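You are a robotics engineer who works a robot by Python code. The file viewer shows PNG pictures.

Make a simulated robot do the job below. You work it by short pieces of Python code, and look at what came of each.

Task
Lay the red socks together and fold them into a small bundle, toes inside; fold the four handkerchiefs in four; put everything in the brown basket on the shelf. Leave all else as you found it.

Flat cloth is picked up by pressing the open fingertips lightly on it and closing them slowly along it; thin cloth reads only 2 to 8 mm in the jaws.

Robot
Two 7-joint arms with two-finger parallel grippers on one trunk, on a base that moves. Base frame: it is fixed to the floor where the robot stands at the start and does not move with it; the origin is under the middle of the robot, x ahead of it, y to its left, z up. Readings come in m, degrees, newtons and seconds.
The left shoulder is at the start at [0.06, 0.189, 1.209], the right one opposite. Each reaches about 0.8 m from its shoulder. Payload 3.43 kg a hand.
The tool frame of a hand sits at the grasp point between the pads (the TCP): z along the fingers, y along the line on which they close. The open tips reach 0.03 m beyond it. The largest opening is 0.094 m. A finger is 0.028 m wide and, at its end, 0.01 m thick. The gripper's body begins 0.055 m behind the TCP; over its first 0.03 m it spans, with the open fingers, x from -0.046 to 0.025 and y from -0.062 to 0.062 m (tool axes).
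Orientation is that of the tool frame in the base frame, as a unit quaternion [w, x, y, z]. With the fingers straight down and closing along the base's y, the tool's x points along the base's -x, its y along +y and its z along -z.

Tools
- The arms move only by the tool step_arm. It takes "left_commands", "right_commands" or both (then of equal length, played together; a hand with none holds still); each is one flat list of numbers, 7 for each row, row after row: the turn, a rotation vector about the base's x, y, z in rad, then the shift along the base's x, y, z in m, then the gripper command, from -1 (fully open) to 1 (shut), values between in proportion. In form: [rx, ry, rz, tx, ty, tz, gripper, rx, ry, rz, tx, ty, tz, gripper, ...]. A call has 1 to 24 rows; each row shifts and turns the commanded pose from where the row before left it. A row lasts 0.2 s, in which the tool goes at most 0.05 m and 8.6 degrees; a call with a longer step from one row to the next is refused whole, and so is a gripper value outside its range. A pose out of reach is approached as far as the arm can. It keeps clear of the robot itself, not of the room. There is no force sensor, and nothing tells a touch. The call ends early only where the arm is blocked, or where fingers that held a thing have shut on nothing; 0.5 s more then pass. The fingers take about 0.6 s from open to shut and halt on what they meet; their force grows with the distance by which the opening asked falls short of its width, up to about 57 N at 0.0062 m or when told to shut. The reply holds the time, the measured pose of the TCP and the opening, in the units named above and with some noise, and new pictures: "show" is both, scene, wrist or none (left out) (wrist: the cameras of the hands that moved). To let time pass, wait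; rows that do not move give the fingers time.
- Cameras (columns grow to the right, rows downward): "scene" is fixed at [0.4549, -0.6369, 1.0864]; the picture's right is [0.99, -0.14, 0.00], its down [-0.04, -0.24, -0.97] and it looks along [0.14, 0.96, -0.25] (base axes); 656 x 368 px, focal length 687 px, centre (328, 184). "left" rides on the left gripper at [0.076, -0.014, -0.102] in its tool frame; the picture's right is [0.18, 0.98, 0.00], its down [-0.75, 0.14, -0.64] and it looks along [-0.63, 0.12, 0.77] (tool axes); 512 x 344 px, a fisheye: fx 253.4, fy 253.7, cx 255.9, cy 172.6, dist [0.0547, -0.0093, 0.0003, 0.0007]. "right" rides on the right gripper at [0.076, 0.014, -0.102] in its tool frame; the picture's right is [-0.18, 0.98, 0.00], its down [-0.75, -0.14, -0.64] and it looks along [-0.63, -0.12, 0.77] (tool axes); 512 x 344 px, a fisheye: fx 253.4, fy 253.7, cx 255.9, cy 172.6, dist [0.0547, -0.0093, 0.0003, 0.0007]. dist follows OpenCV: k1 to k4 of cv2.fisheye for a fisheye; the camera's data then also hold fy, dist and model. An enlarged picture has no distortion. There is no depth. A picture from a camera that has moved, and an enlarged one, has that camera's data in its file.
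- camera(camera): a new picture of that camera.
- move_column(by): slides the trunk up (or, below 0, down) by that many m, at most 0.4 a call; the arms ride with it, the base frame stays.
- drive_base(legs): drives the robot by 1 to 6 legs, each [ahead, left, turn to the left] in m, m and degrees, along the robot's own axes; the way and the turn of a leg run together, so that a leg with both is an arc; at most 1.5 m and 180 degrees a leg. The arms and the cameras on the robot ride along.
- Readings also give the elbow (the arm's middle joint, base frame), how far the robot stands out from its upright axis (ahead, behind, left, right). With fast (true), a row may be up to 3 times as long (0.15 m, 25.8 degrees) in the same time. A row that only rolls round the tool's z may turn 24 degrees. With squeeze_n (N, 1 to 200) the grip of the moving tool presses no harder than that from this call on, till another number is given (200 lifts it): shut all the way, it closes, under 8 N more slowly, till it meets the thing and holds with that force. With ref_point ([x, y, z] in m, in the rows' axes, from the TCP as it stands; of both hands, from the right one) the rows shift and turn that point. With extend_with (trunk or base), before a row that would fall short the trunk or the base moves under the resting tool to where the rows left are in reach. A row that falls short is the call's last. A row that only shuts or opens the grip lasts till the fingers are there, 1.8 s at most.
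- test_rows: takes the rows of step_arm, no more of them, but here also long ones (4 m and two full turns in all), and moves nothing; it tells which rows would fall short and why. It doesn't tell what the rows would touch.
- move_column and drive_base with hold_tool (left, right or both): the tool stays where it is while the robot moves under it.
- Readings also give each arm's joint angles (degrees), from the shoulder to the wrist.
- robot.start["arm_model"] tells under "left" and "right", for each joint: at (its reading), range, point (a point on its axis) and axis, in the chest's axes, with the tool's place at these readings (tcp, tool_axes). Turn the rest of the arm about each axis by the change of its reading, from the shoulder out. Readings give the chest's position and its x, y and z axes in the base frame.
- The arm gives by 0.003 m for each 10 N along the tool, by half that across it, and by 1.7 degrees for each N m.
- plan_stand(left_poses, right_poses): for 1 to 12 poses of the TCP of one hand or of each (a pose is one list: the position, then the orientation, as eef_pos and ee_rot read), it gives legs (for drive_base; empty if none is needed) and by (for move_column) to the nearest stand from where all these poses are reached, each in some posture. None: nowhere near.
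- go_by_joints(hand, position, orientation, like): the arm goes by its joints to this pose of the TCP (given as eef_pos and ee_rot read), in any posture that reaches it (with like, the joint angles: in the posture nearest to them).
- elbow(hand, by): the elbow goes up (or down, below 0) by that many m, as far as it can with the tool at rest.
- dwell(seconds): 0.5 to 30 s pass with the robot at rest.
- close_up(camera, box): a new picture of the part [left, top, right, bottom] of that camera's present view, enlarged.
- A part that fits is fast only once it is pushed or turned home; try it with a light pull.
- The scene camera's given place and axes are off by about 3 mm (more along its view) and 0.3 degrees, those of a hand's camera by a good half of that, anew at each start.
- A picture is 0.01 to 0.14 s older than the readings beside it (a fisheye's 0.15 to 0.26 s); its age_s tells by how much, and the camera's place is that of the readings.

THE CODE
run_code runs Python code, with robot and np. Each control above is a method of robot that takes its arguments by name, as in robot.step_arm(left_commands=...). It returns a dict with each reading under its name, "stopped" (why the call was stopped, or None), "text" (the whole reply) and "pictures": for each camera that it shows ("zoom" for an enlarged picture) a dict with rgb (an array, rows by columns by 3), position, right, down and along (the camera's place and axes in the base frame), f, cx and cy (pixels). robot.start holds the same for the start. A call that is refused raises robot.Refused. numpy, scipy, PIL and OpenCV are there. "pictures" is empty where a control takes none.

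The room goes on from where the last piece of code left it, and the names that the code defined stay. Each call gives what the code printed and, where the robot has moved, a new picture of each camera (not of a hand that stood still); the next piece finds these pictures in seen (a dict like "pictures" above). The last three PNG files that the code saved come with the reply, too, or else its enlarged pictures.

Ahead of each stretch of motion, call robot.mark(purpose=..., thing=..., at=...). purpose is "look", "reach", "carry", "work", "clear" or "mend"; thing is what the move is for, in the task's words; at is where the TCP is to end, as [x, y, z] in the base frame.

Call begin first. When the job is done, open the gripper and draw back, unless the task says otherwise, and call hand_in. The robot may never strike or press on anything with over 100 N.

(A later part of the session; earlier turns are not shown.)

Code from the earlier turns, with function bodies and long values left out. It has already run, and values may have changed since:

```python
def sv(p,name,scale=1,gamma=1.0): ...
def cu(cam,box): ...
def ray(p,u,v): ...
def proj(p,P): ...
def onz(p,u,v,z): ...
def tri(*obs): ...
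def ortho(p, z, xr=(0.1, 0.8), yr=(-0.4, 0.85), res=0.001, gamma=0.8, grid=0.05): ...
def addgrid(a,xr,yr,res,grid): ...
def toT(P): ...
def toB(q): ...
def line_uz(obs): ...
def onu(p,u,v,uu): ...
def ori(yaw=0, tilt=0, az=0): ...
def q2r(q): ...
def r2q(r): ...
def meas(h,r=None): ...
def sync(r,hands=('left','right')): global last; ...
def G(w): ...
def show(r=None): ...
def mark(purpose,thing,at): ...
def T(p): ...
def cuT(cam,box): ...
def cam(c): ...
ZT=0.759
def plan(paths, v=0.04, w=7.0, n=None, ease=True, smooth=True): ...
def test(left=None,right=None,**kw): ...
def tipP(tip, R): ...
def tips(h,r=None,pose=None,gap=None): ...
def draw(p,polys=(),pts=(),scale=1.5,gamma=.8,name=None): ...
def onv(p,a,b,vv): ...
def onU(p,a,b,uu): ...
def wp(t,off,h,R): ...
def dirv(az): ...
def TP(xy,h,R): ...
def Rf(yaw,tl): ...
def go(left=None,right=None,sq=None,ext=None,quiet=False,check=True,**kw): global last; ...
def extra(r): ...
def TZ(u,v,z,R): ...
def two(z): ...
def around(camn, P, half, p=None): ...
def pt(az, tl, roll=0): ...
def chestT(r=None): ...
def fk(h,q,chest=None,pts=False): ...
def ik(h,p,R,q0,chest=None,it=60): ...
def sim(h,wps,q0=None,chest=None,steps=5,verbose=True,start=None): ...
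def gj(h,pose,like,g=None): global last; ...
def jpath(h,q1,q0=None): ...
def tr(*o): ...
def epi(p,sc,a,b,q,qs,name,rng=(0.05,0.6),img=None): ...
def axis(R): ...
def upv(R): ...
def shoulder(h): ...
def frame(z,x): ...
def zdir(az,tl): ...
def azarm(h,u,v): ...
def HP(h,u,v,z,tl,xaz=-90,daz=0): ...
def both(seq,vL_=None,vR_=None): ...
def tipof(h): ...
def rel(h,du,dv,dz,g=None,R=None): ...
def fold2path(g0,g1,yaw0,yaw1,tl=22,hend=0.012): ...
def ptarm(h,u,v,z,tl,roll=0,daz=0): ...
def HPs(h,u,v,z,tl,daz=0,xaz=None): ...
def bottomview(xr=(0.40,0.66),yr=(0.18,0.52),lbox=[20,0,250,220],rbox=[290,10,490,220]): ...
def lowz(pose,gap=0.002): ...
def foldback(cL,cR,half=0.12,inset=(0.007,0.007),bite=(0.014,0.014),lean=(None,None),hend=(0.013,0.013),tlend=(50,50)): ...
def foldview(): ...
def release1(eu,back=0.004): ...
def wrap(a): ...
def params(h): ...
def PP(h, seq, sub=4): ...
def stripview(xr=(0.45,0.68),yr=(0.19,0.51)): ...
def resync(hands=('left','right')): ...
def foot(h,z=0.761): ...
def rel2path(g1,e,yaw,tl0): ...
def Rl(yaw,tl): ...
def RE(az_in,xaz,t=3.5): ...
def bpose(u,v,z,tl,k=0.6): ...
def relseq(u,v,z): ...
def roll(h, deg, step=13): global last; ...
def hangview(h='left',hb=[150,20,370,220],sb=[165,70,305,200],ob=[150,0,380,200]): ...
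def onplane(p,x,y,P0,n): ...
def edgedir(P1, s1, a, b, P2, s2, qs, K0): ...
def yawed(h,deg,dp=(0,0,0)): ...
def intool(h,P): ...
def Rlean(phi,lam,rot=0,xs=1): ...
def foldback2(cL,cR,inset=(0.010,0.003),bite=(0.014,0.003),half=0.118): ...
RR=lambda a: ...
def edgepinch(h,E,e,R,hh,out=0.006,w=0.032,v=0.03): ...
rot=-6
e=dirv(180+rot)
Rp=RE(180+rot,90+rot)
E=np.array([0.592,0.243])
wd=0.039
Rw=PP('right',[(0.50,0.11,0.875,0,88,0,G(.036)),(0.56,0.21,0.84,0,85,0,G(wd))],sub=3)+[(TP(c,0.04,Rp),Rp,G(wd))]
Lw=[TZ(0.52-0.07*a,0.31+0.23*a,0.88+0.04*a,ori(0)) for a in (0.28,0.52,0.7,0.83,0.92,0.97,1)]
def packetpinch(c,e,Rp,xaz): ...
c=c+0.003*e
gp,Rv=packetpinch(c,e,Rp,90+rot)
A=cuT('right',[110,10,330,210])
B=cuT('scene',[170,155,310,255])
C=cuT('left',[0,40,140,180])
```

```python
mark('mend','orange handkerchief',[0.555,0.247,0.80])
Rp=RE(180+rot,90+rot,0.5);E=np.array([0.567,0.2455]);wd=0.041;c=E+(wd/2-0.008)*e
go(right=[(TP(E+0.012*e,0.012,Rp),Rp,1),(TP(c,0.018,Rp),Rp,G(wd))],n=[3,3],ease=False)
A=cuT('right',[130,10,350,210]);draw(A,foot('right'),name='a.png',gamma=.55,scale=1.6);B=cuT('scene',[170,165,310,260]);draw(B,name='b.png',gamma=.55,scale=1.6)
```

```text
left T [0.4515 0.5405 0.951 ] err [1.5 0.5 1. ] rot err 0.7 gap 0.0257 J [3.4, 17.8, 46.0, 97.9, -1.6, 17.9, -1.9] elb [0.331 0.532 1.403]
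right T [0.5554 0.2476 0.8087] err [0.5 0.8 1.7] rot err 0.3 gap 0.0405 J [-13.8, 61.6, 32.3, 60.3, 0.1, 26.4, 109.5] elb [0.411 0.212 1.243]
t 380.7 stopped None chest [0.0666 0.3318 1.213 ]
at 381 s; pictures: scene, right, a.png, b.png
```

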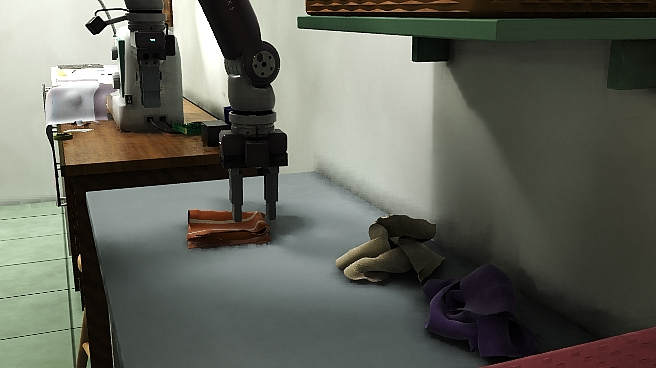

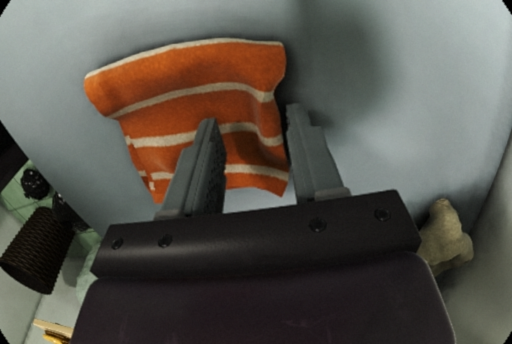

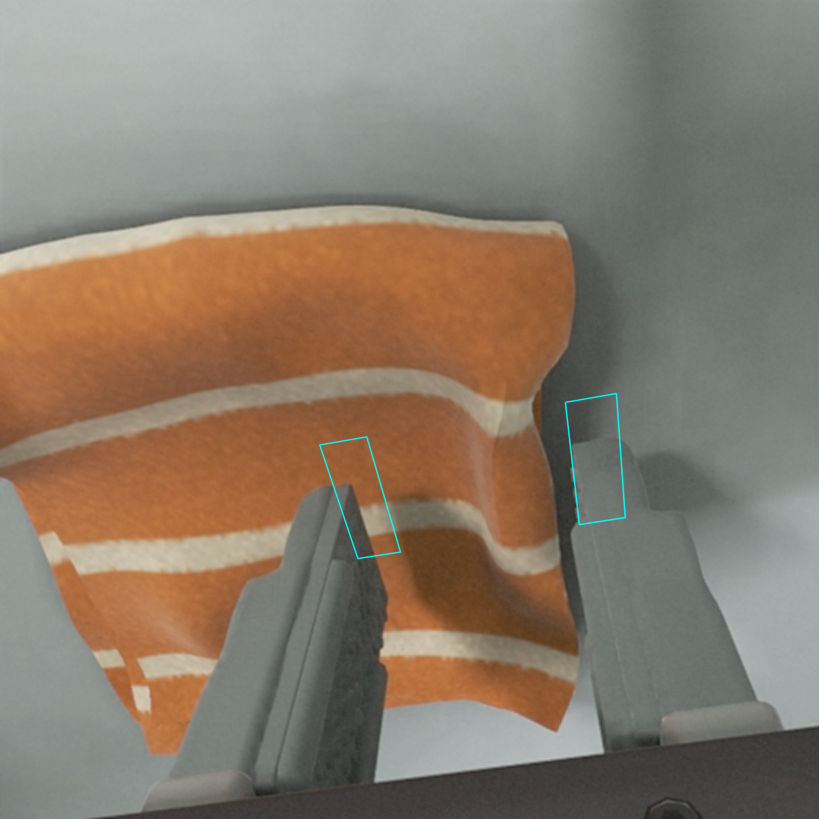

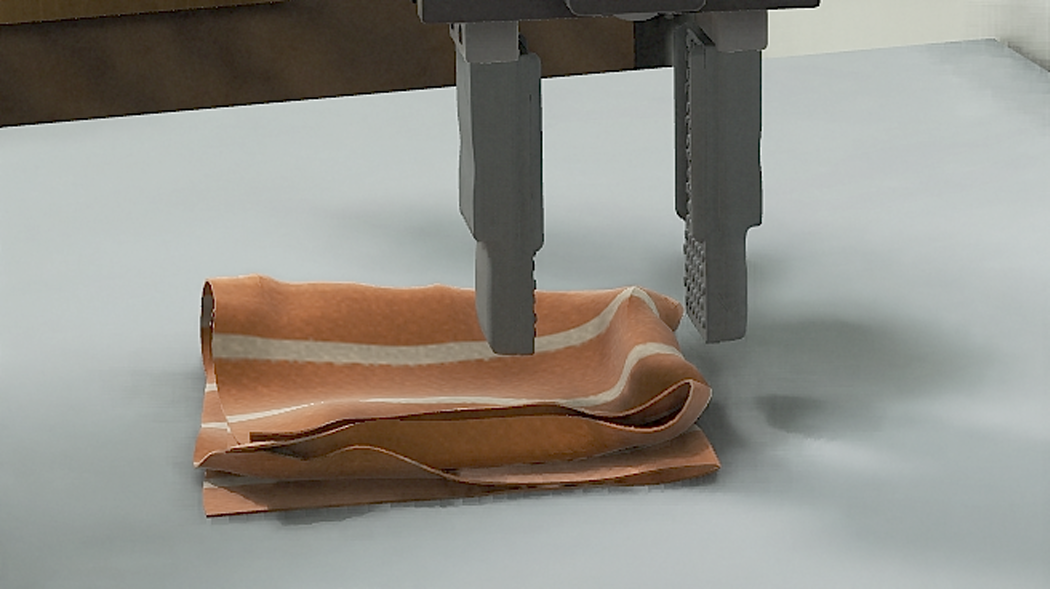

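```python
wd=0.044;c=c-0.0005*e
go(right=[(TP(c,-0.003,Rp),Rp,G(wd))],n=[3],quiet=False)
go(right=[(TP(c+0.011*e,-0.003,Rp),Rp,G(.022))],n=[4],ease=False)
A=cuT('right',[170,40,330,200]);draw(A,name='a.png',gamma=.55,scale=1.6);B=cuT('scene',[180,180,300,260]);draw(B,name='b.png',gamma=.55,scale=1.6)
```

```text
left T [0.4505 0.5408 0.9512] err [0.5 0.8 1.2] rot err 0.7 gap 0.0257 J [3.4, 17.9, 46.0, 97.8, -1.6, 17.9, -1.9] elb [0.331 0.532 1.403]
right T [0.5562 0.2478 0.791 ] err [0.9 1.  5. ] rot err 0.4 gap 0.0435 J [-13.7, 65.8, 31.2, 57.2, 0.4, 26.7, 109.2] elb [0.414 0.213 1.225]
t 381.6 stopped None chest [0.0656 0.3322 1.2131]
left T [0.4512 0.5407 0.951 ] err [1.2 0.7 1. ] rot err 0.6 gap 0.0257 J [3.4, 17.9, 46.0, 97.8, -1.6, 18.0, -1.9] elb [0.331 0.532 1.403]
right T [0.5478 0.2486 0.7914] err [3.4 0.7 5.4] rot err 0.1 gap 0.0205 J [-14.1, 63.6, 33.0, 59.5, 0.6, 24.1, 109.4] elb [0.411 0.213 1.231]
t 382.7 stopped None chest [0.0663 0.3322 1.2129]
at 383 s; pictures: scene, right, a.png, b.png
```

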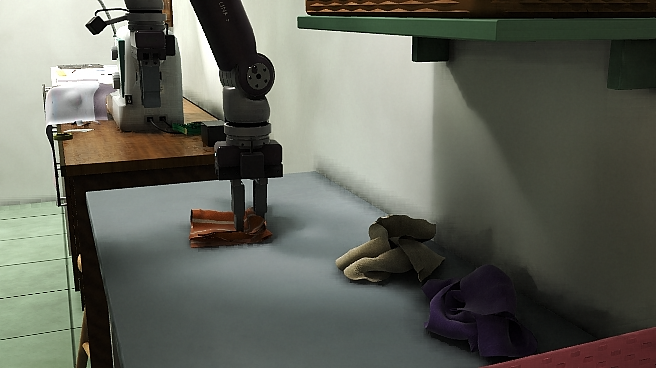

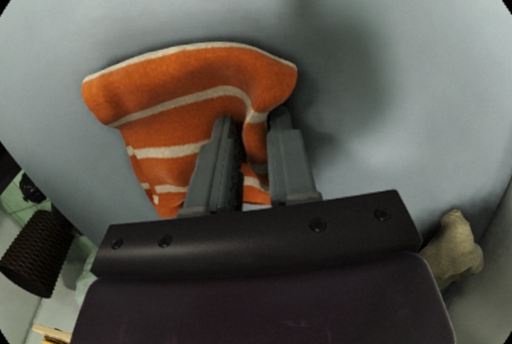

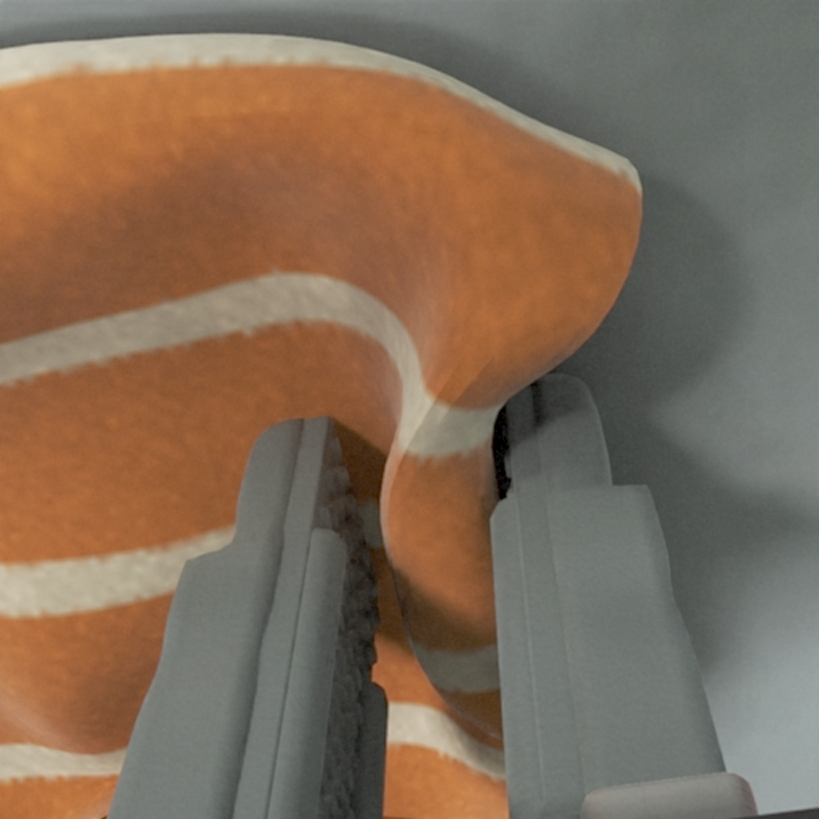

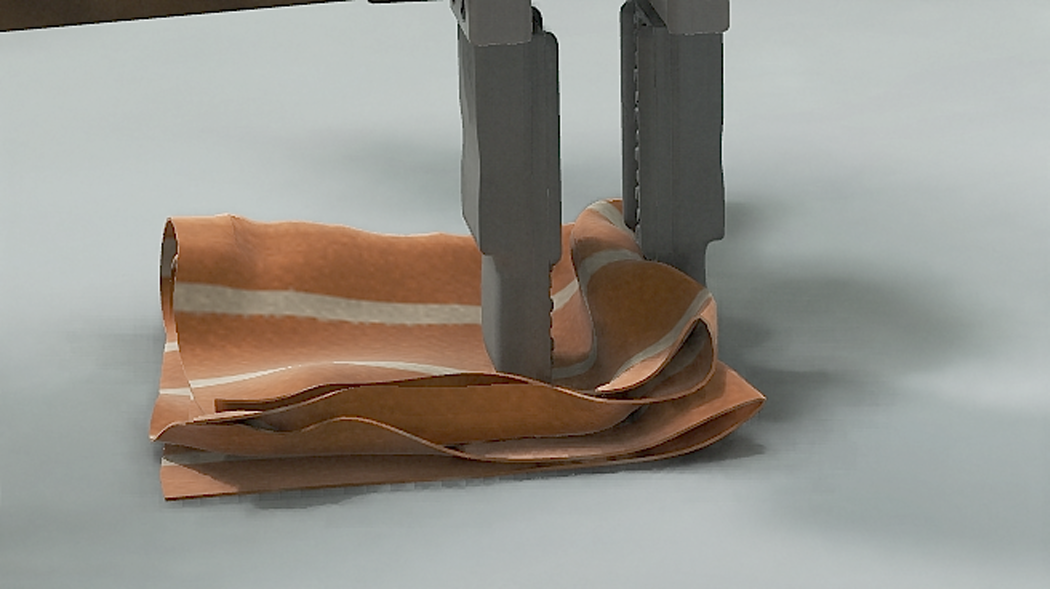

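```python
gp=c+0.020*e
go(right=[(TP(c+0.019*e,-0.002,Rp),Rp,1),(TP(gp,0.003,Rp),Rp,1)],n=[3,2],ease=False,smooth=False,quiet=True)
mark('carry','orange handkerchief',[0.645,0.034,1.125])
go(right=[(TP(gp+0.012*e,0.045,Rv),Rv)],v=0.02)
A=cuT('right',[110,10,330,210]);draw(A,name='a.png',gamma=.55,scale=1.6);B=cuT('scene',[170,155,310,255]);draw(B,name='b.png',gamma=.55,scale=1.6)
```

```text
left T [0.4515 0.5405 0.951 ] err [1.5 0.5 1. ] rot err 0.6 gap 0.0257 J [3.4, 17.9, 46.0, 97.9, -1.6, 18.0, -1.9] elb [0.331 0.532 1.403]
right T [0.5245 0.2509 0.836 ] err [1.3 0.8 2. ] rot err 0.3 gap 0.003 J [-15.4, 51.3, 37.3, 70.1, -0.4, 21.4, 111.8] elb [0.397 0.217 1.282]
t 385.2 stopped None chest [0.0668 0.3321 1.2129]
at 385 s; pictures: scene, right, a.png, b.png
```

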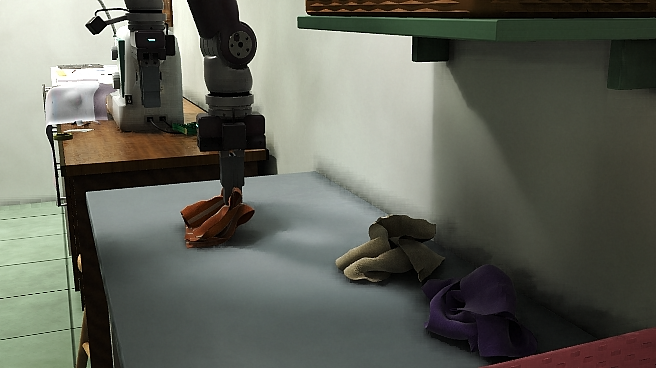

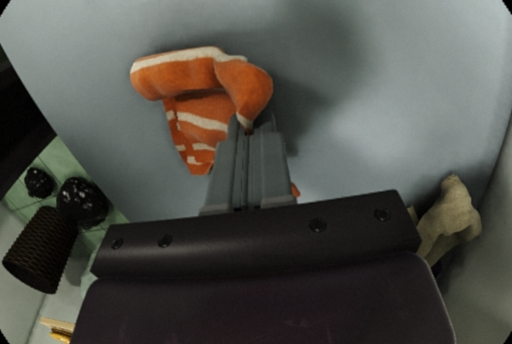

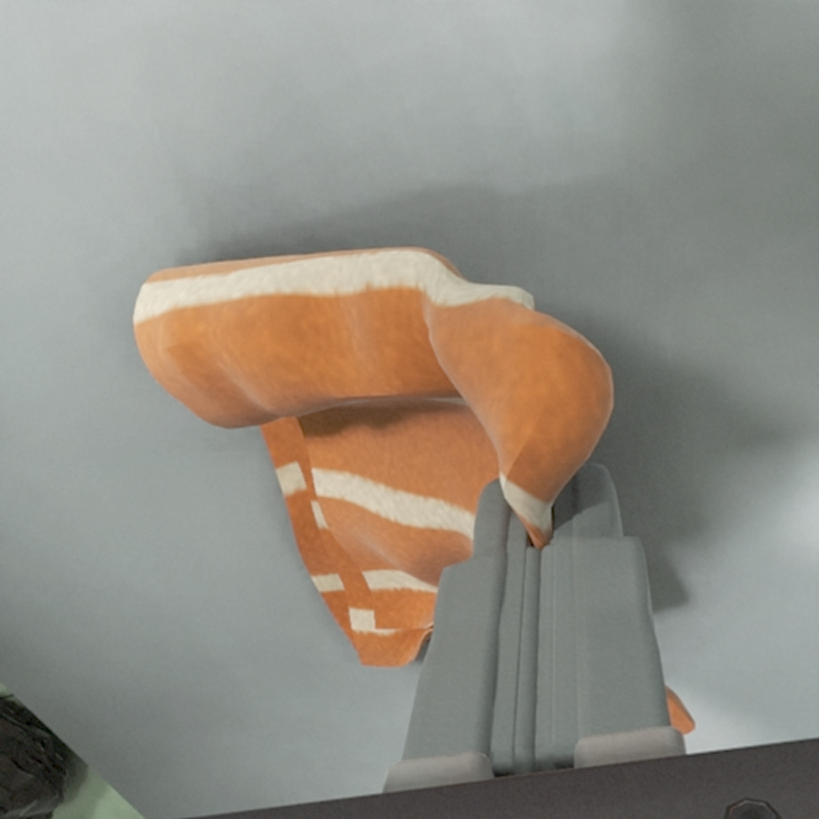

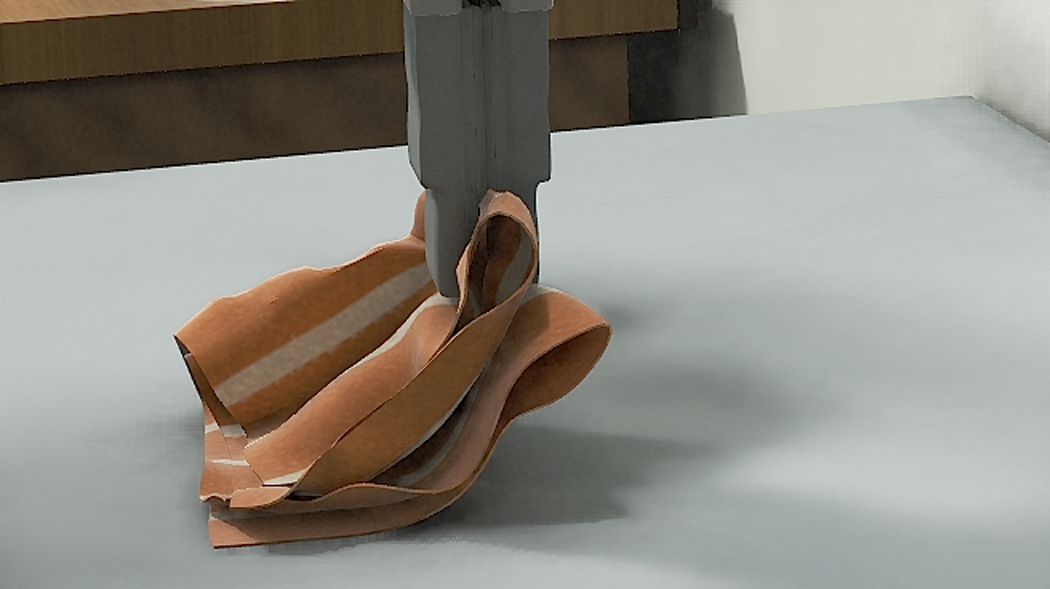

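```python
go(right=PP('right',[(0.495,0.25,0.86,0,86,0),(0.485,0.24,0.905,4,88,0)],sub=2),v=0.025)
A=cuT('right',[110,10,330,210]);draw(A,name='a.png',gamma=.55,scale=1.6);B=cuT('scene',[140,100,290,235]);draw(B,name='b.png',gamma=.55,scale=1.6)
```

```text
left T [0.4517 0.5404 0.9509] err [1.7 0.4 0.9] rot err 0.6 gap 0.0257 J [3.3, 18.0, 46.0, 97.8, -1.6, 18.0, -1.9] elb [0.331 0.532 1.403]
right T [0.4834 0.2403 0.9362] err [0.5 0.8 1.3] rot err 0.3 gap 0.003 J [-15.5, 25.8, 42.3, 91.4, -1.1, 16.5, 108.6] elb [0.345 0.203 1.383]
t 386.8 stopped None chest [0.0667 0.3319 1.2129]
at 387 s; pictures: scene, right, a.png, b.png
```

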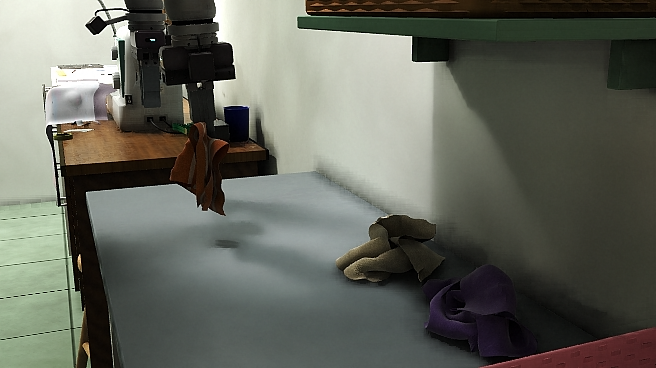

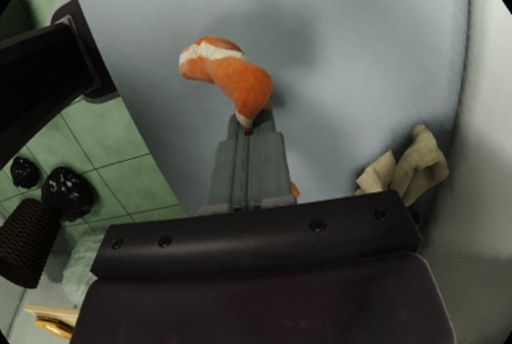

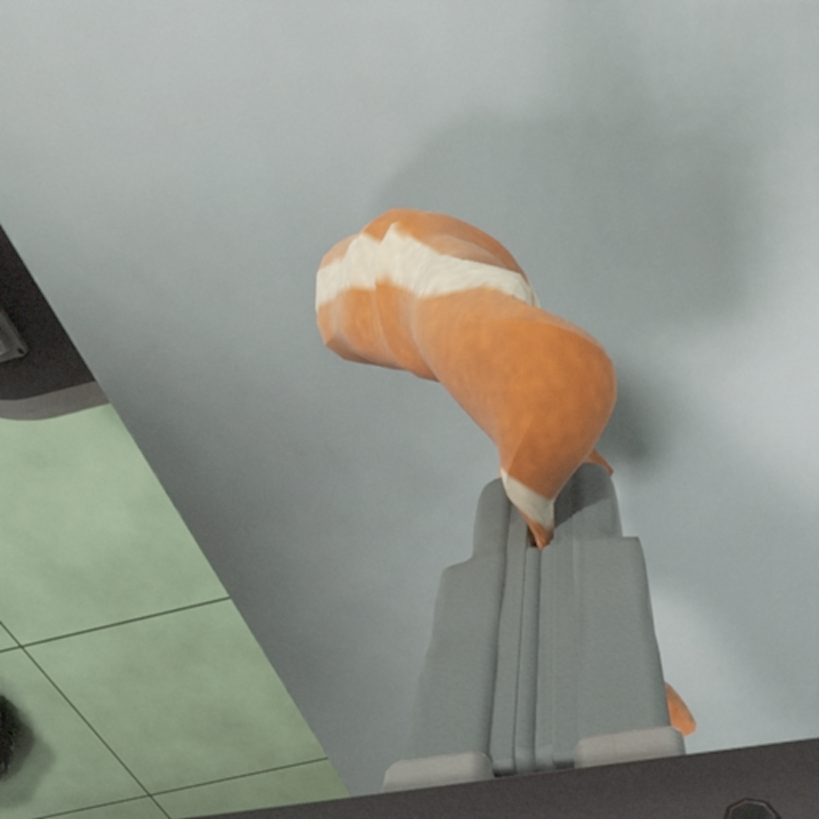

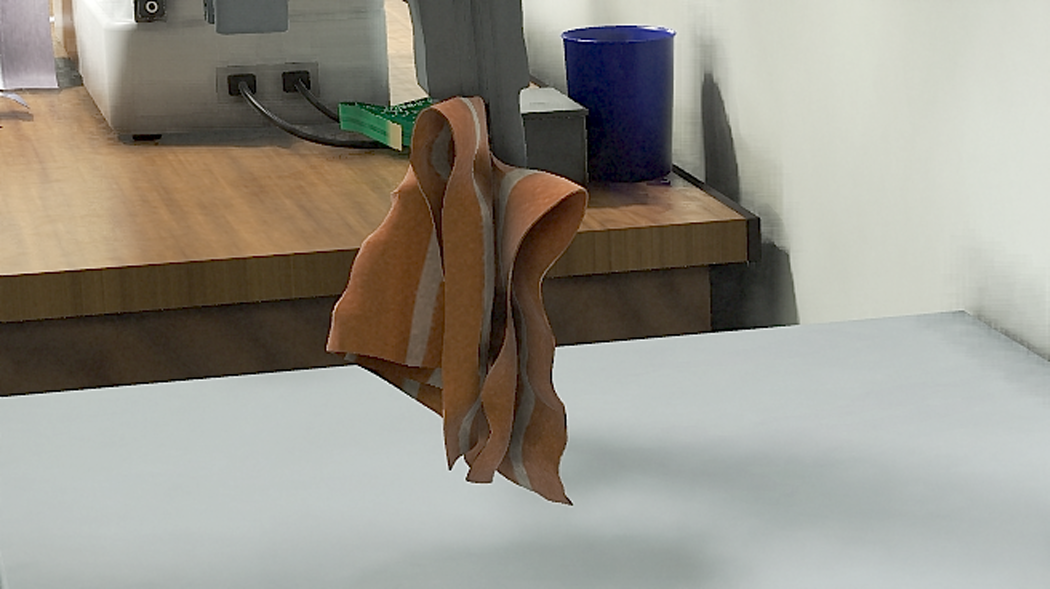

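```python
vb=0.034
carry2=[(0.465,0.20,1.02,17,135,0),(0.47,0.13,1.16,36,185,0),(0.54,0.07,1.255,50,230,0),(0.65,vb,1.26,52,262,2),bpose(0.72,vb,1.23,52,0.55)]
Rw=PP('right',carry2);sim('right',Rw[3::4])
go(right=Rw,v=0.035,w=7.5)
A=cuT('right',[130,0,420,230]);draw(A,name='a.png',gamma=.55,scale=1.6)
```

```text
right [0.456 0.199 1.049] q [-10.   2.  36. 117.  -0.   8.  56.] err 0.0001 wrist [0.397 0.189 1.245] elb [0.254 0.165 1.475]
right [0.452 0.131 1.184] q [  2.  -6.   1. 144.  -0.   5.  -8.] err 0.0001 wrist [0.332 0.135 1.35 ] elb [0.129 0.143 1.532]
right [0.517 0.074 1.274] q [ 10.  -1.  -9. 136.  -0.   5. -69.] err 0.0002 wrist [0.363 0.101 1.406] elb [0.126 0.142 1.534]
right [0.627 0.038 1.278] q [  13.   17.   -9.  114.   21.    7. -113.] err 0.0002 wrist [0.468 0.065 1.405] elb [0.225 0.12  1.517]
right [0.696 0.036 1.248] q [  13.   30.   -7.   98.   42.   10. -139.] err 0.0002 wrist [0.535 0.049 1.375] elb [0.292 0.104 1.484]
left T [0.4512 0.5398 0.9513] err [ 1.2 -0.2  1.3] rot err 0.7 gap 0.0257 J [3.4, 17.2, 48.3, 96.1, -1.6, 18.1, -1.9] elb [0.33  0.532 1.403]
right T [0.6971 0.037  1.2499] err [0.7 1.  1.4] rot err 0.1 gap 0.003 J [12.5, 15.5, 21.5, 81.5, 33.2, 11.5, -130.5] elb [0.285 0.106 1.476]
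t 394.4 stopped None chest [0.0663 0.3315 1.2166]
at 394 s; pictures: scene, right, a.png
```

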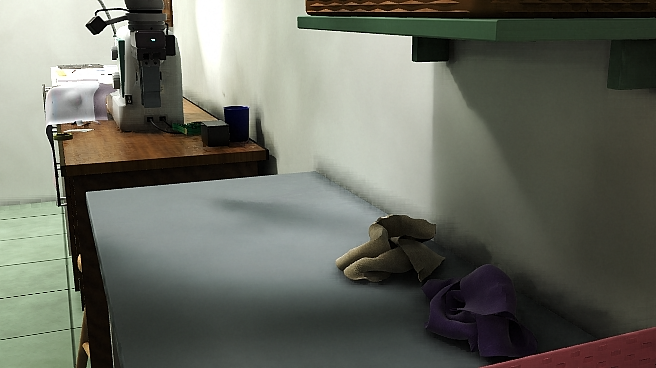

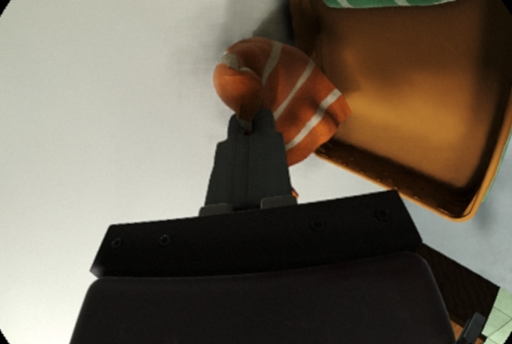

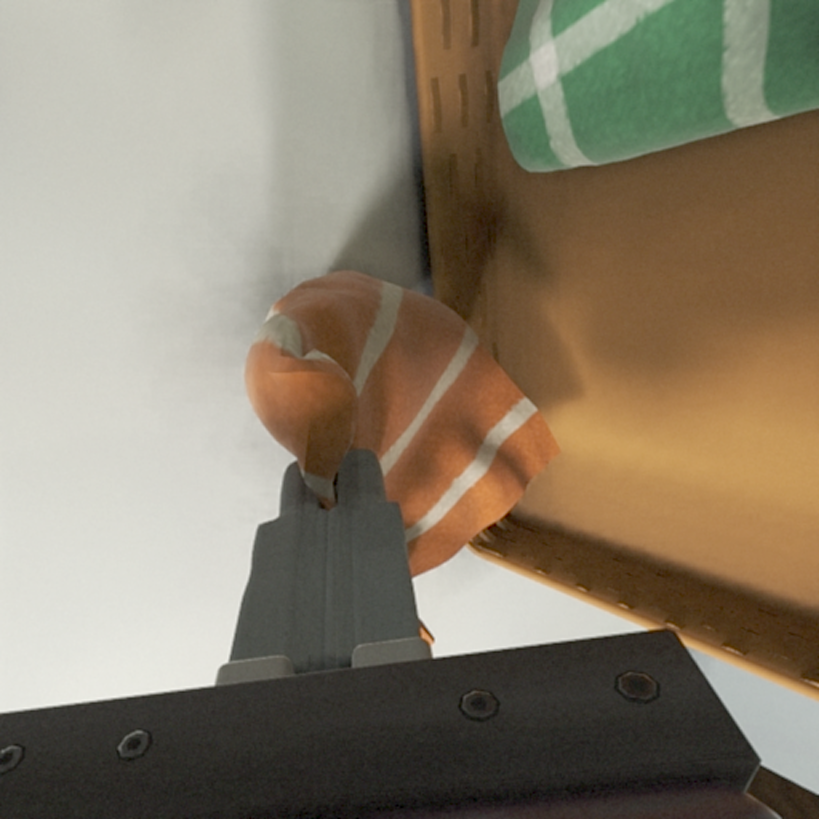

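```python
t0=tipof('right');print(t0)
def atdist(p,x,y,P,L):
    o,d=ray(p,x,y);b=(P-o)@d;q=L*L-((P-o)@(P-o)-b*b)
    return (o+d*(b+np.sqrt(max(q,0)))).round(3)
for nm,(x,y),L in(('free corner',(560,450),0.125),('mid bottom',(470,325),0.11),('spine corner',(345,272),0.105)):
    print(nm,atdist(A,x/1.6,y/1.6,t0,L),atdist(A,x/1.6,y/1.6,t0,L-.015))
print('green edge',[onz(A,x/1.6,y/1.6,1.095).round(3) for x,y in((530,172),(700,135),(819,110))])
print('floor left',[onz(A,x/1.6,y/1.6,1.085).round(3) for x,y in((510,515),(700,575),(819,610))])
print('rim left',[onz(A,x/1.6,y/1.6,1.122).round(3) for x,y in((480,548),(700,640))])
```

```text
[0.72  0.034 1.23 ]
free corner [0.733 0.072 1.112] [0.725 0.065 1.125]
mid bottom [0.763 0.019 1.13 ] [0.752 0.015 1.143]
spine corner [ 0.791 -0.008  1.165] [ 0.777 -0.01   1.176]
green edge [array([ 0.763, -0.025,  1.095]), array([ 0.704, -0.026,  1.095]), array([ 0.676, -0.026,  1.095])]
floor left [array([0.781, 0.132, 1.085]), array([0.68 , 0.129, 1.085]), array([0.638, 0.126, 1.085])]
rim left [array([0.771, 0.13 , 1.122]), array([0.662, 0.13 , 1.122])]
at 394 s; pictures: none, as the robot has not moved
```

```python
vb=0.040
layin=[bpose(0.742,vb,1.198,40),bpose(0.722,vb,1.168,41),bpose(0.688,vb,1.135,41),bpose(0.657,vb,1.104,40)]
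mark('carry','orange handkerchief',HP('right',*layin[-1])[0])
go(right=PP('right',layin,sub=2),v=0.018)
A=cuT('right',[110,0,400,230]);draw(A,name='a.png',gamma=.55,scale=1.6)
sv(ortho(A,1.09,(0.58,0.80),(-0.08,0.15),0.0004,gamma=.55,grid=.02),'b.png')
```

```text
left T [0.4516 0.5398 0.9512] err [ 1.6 -0.2  1.2] rot err 0.6 gap 0.0257 J [3.3, 15.6, 49.5, 95.3, -1.5, 19.3, -2.0] elb [0.326 0.531 1.4  ]
right T [0.6384 0.0423 1.128 ] err [0.6 0.8 1. ] rot err 0.4 gap 0.003 J [13.2, 9.8, 39.7, 83.6, 40.3, 9.3, -140.0] elb [0.289 0.103 1.445]
t 397.0 stopped None chest [0.0663 0.3314 1.2115]
at 397 s; pictures: scene, right, a.png, b.png
```

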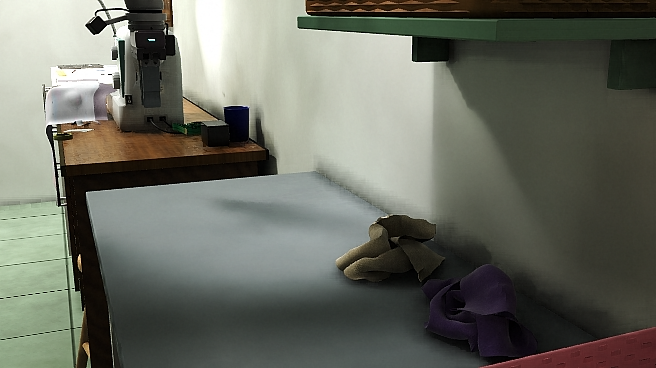

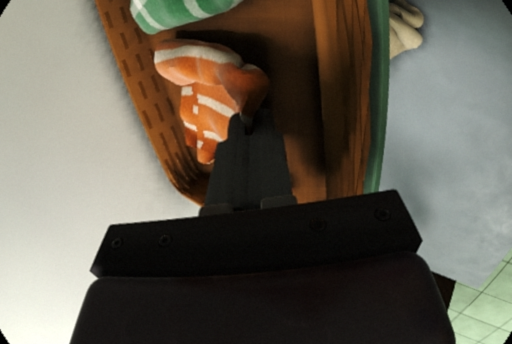

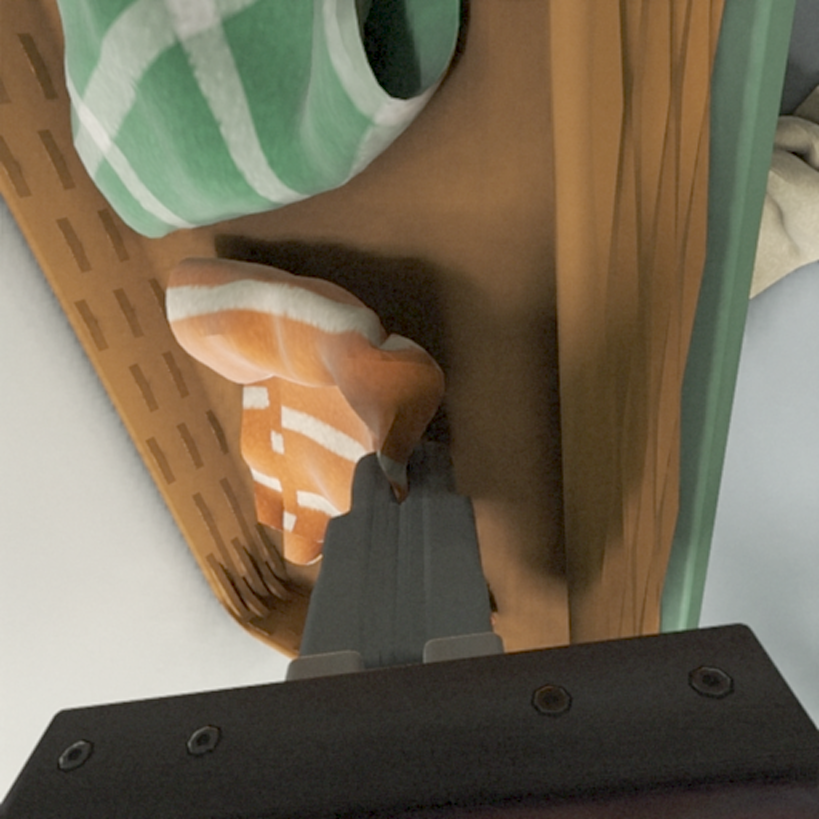

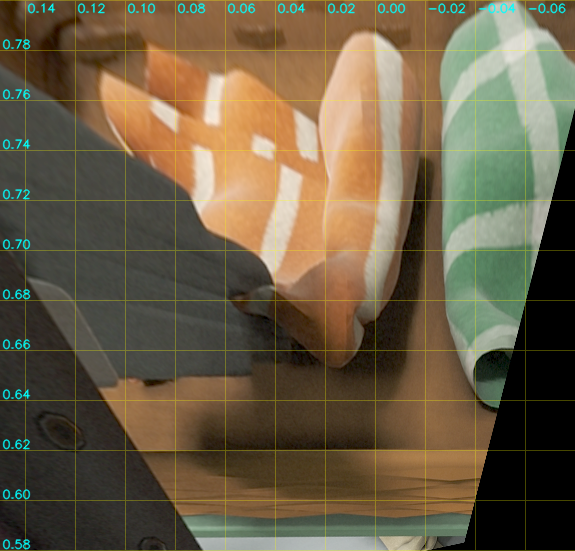

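```python
rs=[bpose(0.657,vb,1.104,38)+(G(.008),),bpose(0.654,vb,1.108,33)+(G(.016),),bpose(0.642,vb,1.125,31)+(G(.018),),bpose(0.625,vb,1.16,33,0.4)+(G(.018),)]
mark('clear','orange handkerchief',[0.585,vb,1.225])
go(right=[HP('right',*x[:6])+(x[6],) for x in rs]+[HP('right',0.60,vb,1.20,36,-90,0)+(G(.04),)],n=[1.5,2,2,2,2])
A=cuT('right',[150,0,360,190]);draw(A,name='a.png',gamma=.55,scale=1.6);sv(ortho(A,1.095,(0.58,0.80),(-0.08,0.15),0.0004,gamma=.55,grid=.02),'b.png')
```

```text
left T [0.4517 0.5398 0.9512] err [ 1.7 -0.2  1.2] rot err 0.6 gap 0.0257 J [3.3, 15.6, 49.5, 95.3, -1.5, 19.3, -2.0] elb [0.326 0.532 1.4  ]
right T [0.5835 0.044  1.2252] err [0.7 0.3 0.9] rot err 0.4 gap 0.0403 J [12.0, 3.8, 17.2, 100.9, 0.5, 22.2, -100.0] elb [0.221 0.122 1.506]
t 399.5 stopped None chest [0.0662 0.3314 1.2115]
at 400 s; pictures: scene, right, a.png, b.png
```

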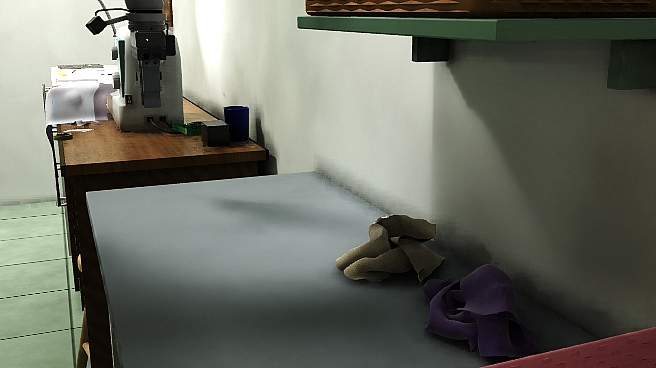

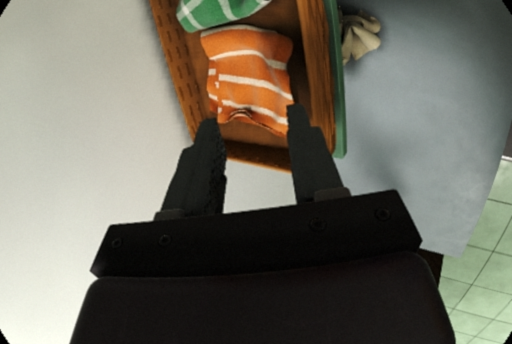

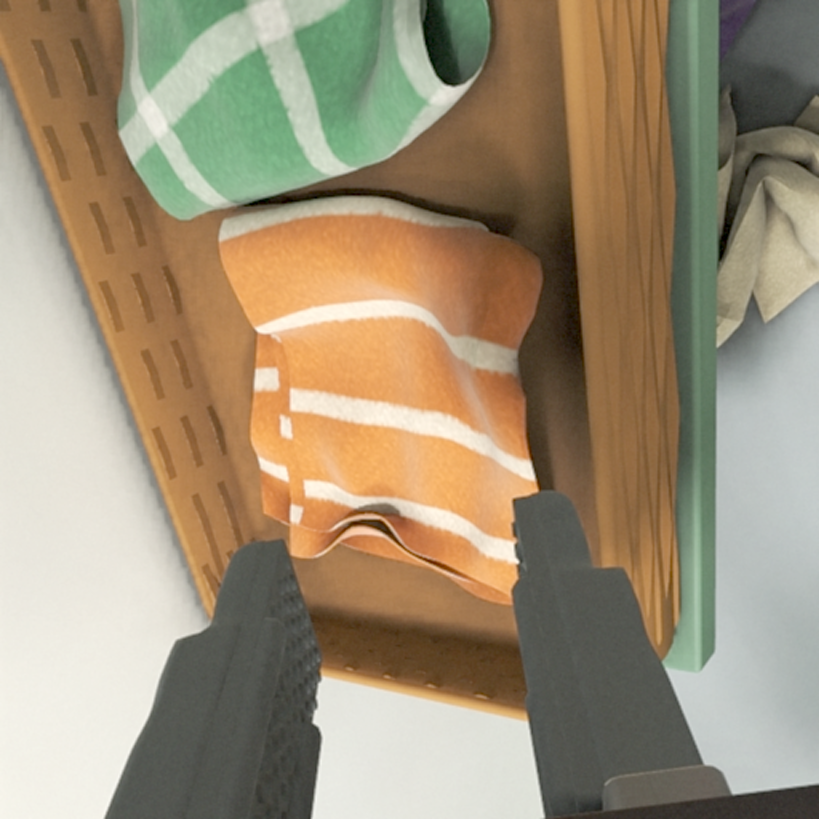

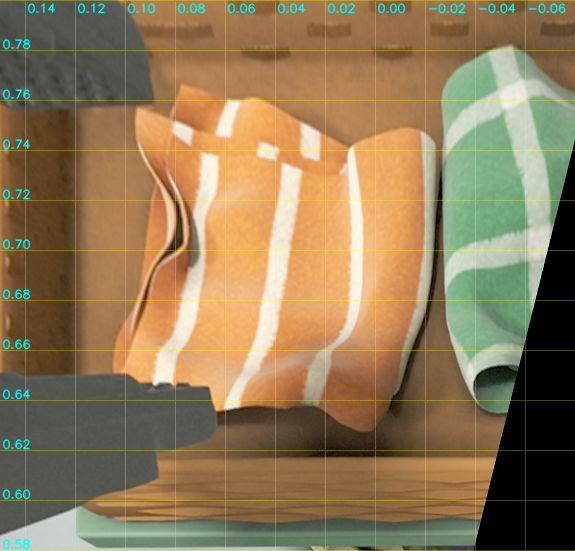

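```python
BE0=cuT('right',[325,0,400,75]);BS=cuT('scene',[325,200,455,295]);PS=cuT('scene',[410,255,550,368])
draw(BE0,name='a.png',gamma=.55,scale=1.4);draw(BS,name='b.png',gamma=.5,scale=1.7);draw(PS,name='c.png',gamma=.4,scale=1.7)
```

```text
at 400 s; pictures: a.png, b.png, c.png
```

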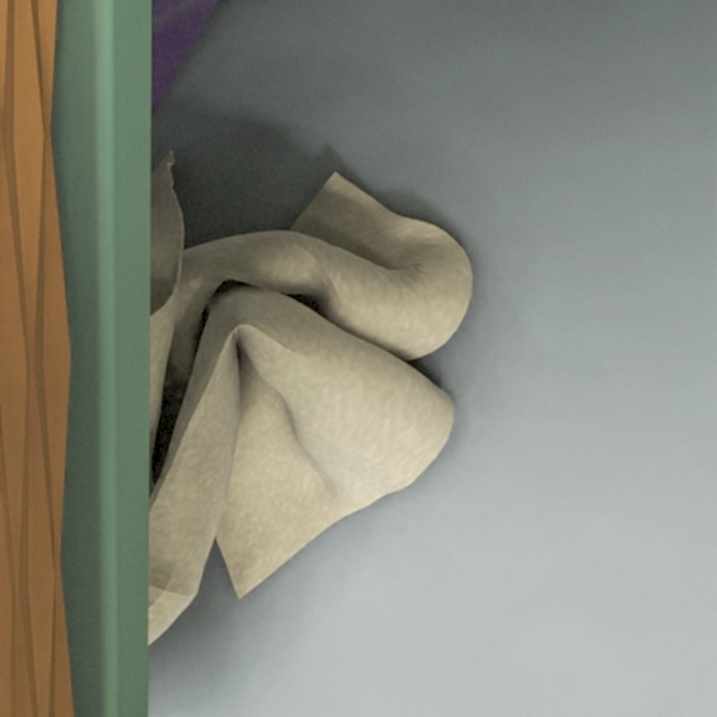

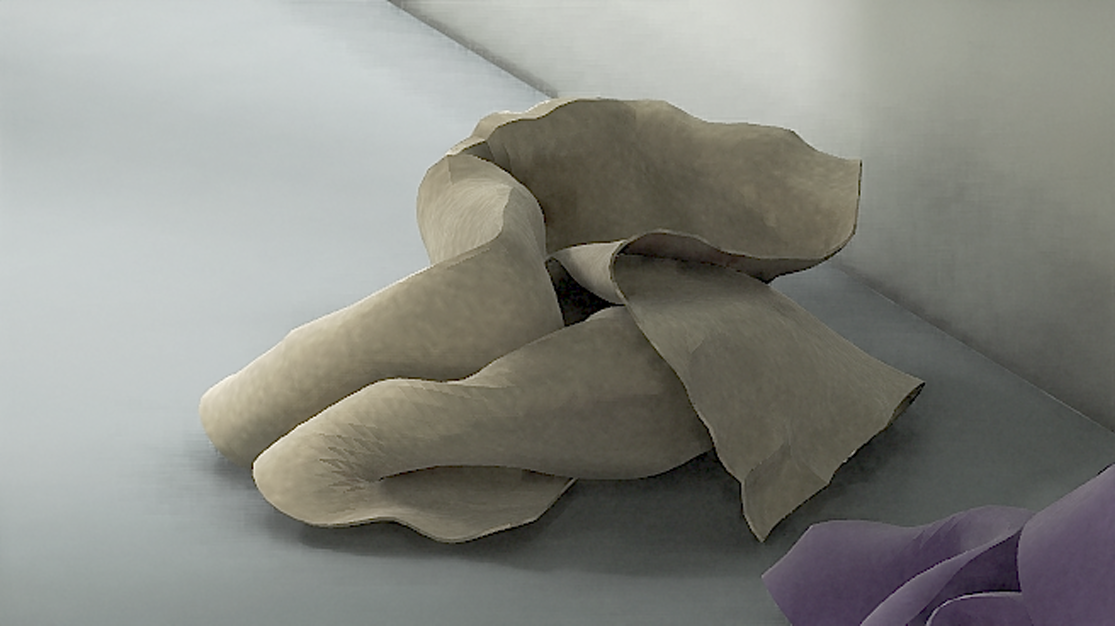

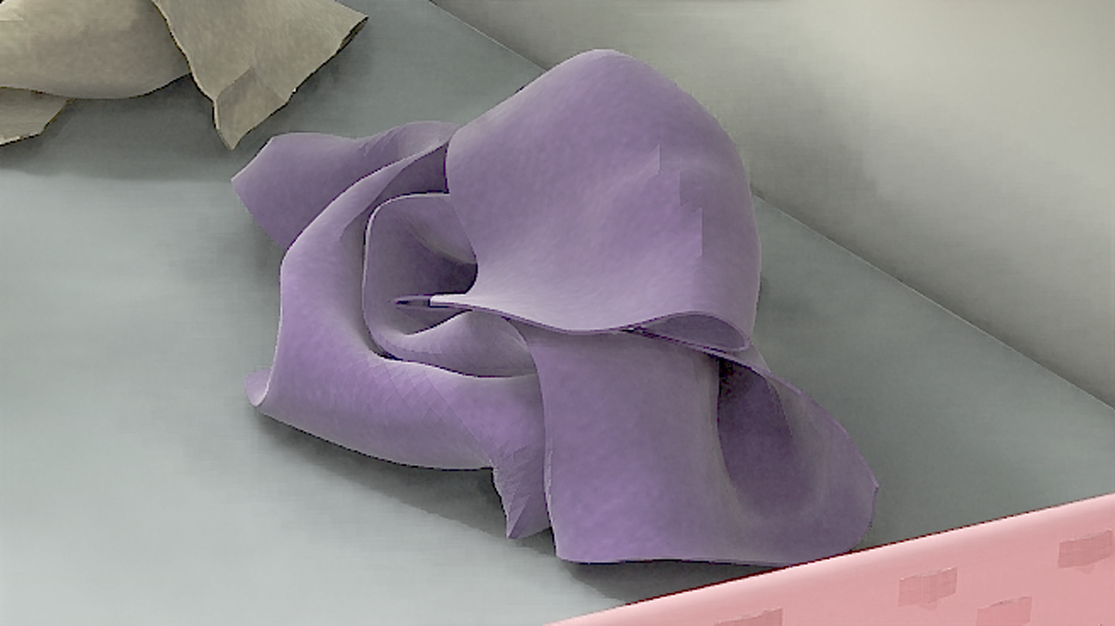

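```python
print('Ka',onz(BE0,335/1.4,172/1.4,0.766),tr((BE0,1.4,335,172),(BS,1.7,455,543)),tr((BE0,1.4,335,172),(BS,1.7,537,520)))
print('Kb',onz(BE0,238/1.4,600/1.4,0.763))
print('Kc',tr((BE0,1.4,172,152),(BS,1.7,762,542)))
LB=cuT('left',[0,60,110,200]);draw(LB,name='b.png',gamma=.5,scale=1.5)
sv(ortho(BE0,.765,(0.58,0.78),(-0.06,0.16),0.0003,gamma=.55,grid=.02),'a.png')
```

```text
Ka [ 0.6474 -0.0214  0.766 ] (array([ 0.6413, -0.0193,  0.7666]), [0.0062, 0.0062]) (array([ 0.6483, -0.0219,  0.7692]), [0.0017, 0.0017])
Kb [0.6692 0.085  0.763 ]
Kc (array([ 0.6912, -0.0347,  0.7639]), [0.0008, 0.0008])
at 400 s; pictures: b.png, a.png
```

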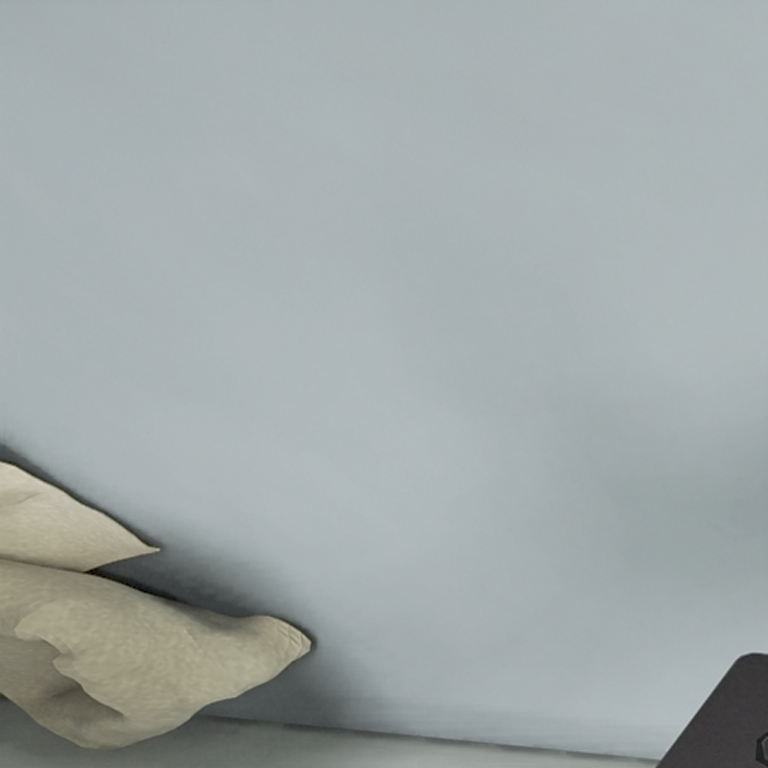

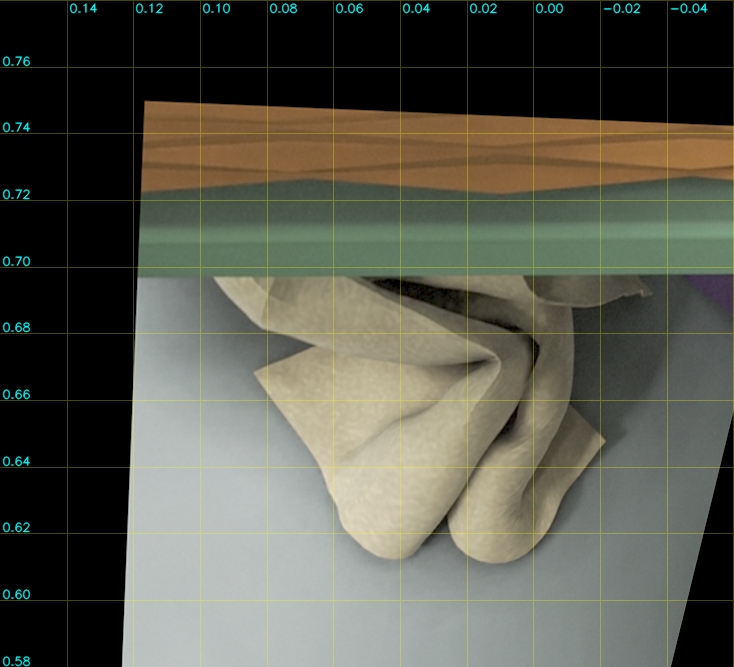

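```python
Kb,e_=tr((BE0,1.4,238,600),(LB,1.5,160,549));print(Kb,e_)
edgedir(BE0,1.4,(238,600),(330,525),LB,1.5,((110,523),(60,492),(20,467)),Kb)
edgedir(BE0,1.4,(238,600),(216,540),LB,1.5,((120,561),(92,570)),Kb)
def shelfgap(h,q,pose):
    P=fk(h,q,None,True)[2];pts=[P[3]+(P[5]-P[3])*a for a in np.linspace(0,1,15)]+[P[5]+(pose[0]-P[5])*a for a in np.linspace(0,.6,6)]
    lo=np.array([0.592,-0.30,1.064]);hi=np.array([0.79,0.126,1.125])
    return round(min(float(np.linalg.norm(np.maximum(0,np.maximum(lo-p,p-hi)))) for p in pts),3)
for h,xaz,q0 in(('left',38,[-40,70,40,30,0,10,-90]),('left',-142,[-40,70,40,30,0,10,90]),('right',-142,[0,60,40,50,60,-30,-90]),('right',-142,[0,60,40,50,-100,30,60])):
    for tl in(25,32,40):
        R=frame(zdir(-52,tl),[*dirv(xaz),0]);pose=TZ(0.662,0.072,0.768,R);q,er=ik(h,*pose,np.array(q0,float));print(h,xaz,tl,q.round(0),round(er,4),shelfgap(h,q,pose))
```

```text
[0.6683 0.0843 0.7667] [0.0002, 0.0002]
(110, 523) [0.6554 0.075  0.7679] az -144.0 el 4.0 len 0.016
(60, 492) [0.6419 0.0652 0.7671] az -144.0 el 1.0 len 0.033
(20, 467) [0.6316 0.0577 0.7665] az -144.0 el -0.0 len 0.045
(120, 561) [0.5544 0.2526 0.8847] az 124.0 el 30.0 len 0.235
(92, 570) [0.5186 0.3054 0.9221] az 124.0 el 30.0 len 0.309
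left 38 25 [ -38.  117.  -15.   13.    7.   41. -108.] 0.0505 0.092
left 38 32 [ -37.  107.   -9.   28.   14.   23. -115.] 0.0355 0.112
left 38 40 [ -36.  118.  -16.   19.   25.   21. -126.] 0.0208 0.138
left -142 25 [-38. 117. -15.  13.   7.  41.  72.] 0.0504 0.092
left -142 32 [-37. 107.  -9.  28.  14.  23.  65.] 0.0355 0.112
left -142 40 [-36. 118. -16.  19.  25.  21.  54.] 0.0208 0.138
right -142 25 [  -1.   85.   -0.   67.  121.  -23. -163.] 0.0001 0.047
right -142 32 [  -4.   81.   11.   62.  102.  -27. -143.] 0.0 0.071
right -142 40 [  -6.   79.   21.   56.   90.  -33. -129.] 0.0 0.1
right -142 25 [ -1.  81.  10.  60. -57.  24.  15.] 0.0 0.049
right -142 32 [ -4.  77.  21.  55. -74.  27.  33.] 0.0 0.073
right -142 40 [ -6.  76.  30.  49. -87.  33.  47.] 0.0 0.103
at 400 s; pictures: none, as the robot has not moved
```

```python
ed=dirv(-144);en=dirv(-54);wd=0.028
Rl_=frame(zdir(36,33),[*dirv(-144),0])
cB=Kb[:2]+0.012*ed+(wd/2-0.006)*en   # tip centre for the standard pinch
def lowc(R): return -0.014*R.apply([1.,0,0])   # from the lower fingertip corner to the tip centre
P_low=np.array([*(cB+0.014*ed),ZT+0.001])
hover=TZ(*(P_low+lowc(Rl_)+[-0.012,-0.008,0.04]),Rl_)+(G(wd),)
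Rw=PP('right',[(0.48,0.05,1.15,28,-100,0,G(wd)),(0.46,0.05,0.98,10,-118,0,G(wd)),(0.55,0.045,0.86,12,-135,25,G(wd))],sub=3)+[hover]
q=sim('right',Rw[2::3]+[hover]);print(shelfgap('right',q,hover))
mark('reach','beige handkerchief',hover[0])
go(right=Rw,v=0.04)
A=cuT('right',[150,10,370,200]);draw(A,[np.c_[P[:,:2]+[0.012,0.008],P[:,2]-0.04] for P in tips('right')],name='a.png',gamma=.55,scale=1.6)
```

```text
right [0.466 0.054 1.176] q [ 14. -11.  22. 121.  -0.  19. -94.] err 0.0000 wrist [0.373 0.078 1.357] elb [0.159 0.133 1.516]
right [0.455 0.051 1.01 ] q [ 15.  13.  33. 112.  -0.  12. -77.] err 0.0000 wrist [0.421 0.061 1.211] elb [0.293 0.096 1.45 ]
right [0.544 0.044 0.889] q [ 16.  40.  38.  81.  29.  12. -90.] err 0.0001 wrist [0.502 0.035 1.09 ] elb [0.379 0.07  1.33 ]
right [0.636 0.052 0.833] q [  20.   58.   49.   41.   67.   29. -116.] err 0.0001 wrist [ 0.546 -0.014  1.005] elb [0.383 0.046 1.215]
0.073
left T [0.4516 0.5396 0.9513] err [ 1.6 -0.4  1.3] rot err 0.6 gap 0.0257 J [3.4, 16.0, 47.4, 97.1, -1.5, 19.2, -2.0] elb [0.326 0.532 1.401]
right T [0.6374 0.0521 0.8348] err [1.1 0.2 2. ] rot err 0.1 gap 0.0293 J [20.2, 57.1, 47.5, 43.9, 68.5, 29.3, -117.4] elb [0.384 0.046 1.22 ]
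t 403.7 stopped None chest [0.067  0.3311 1.2078]
at 404 s; pictures: scene, right, a.png
```

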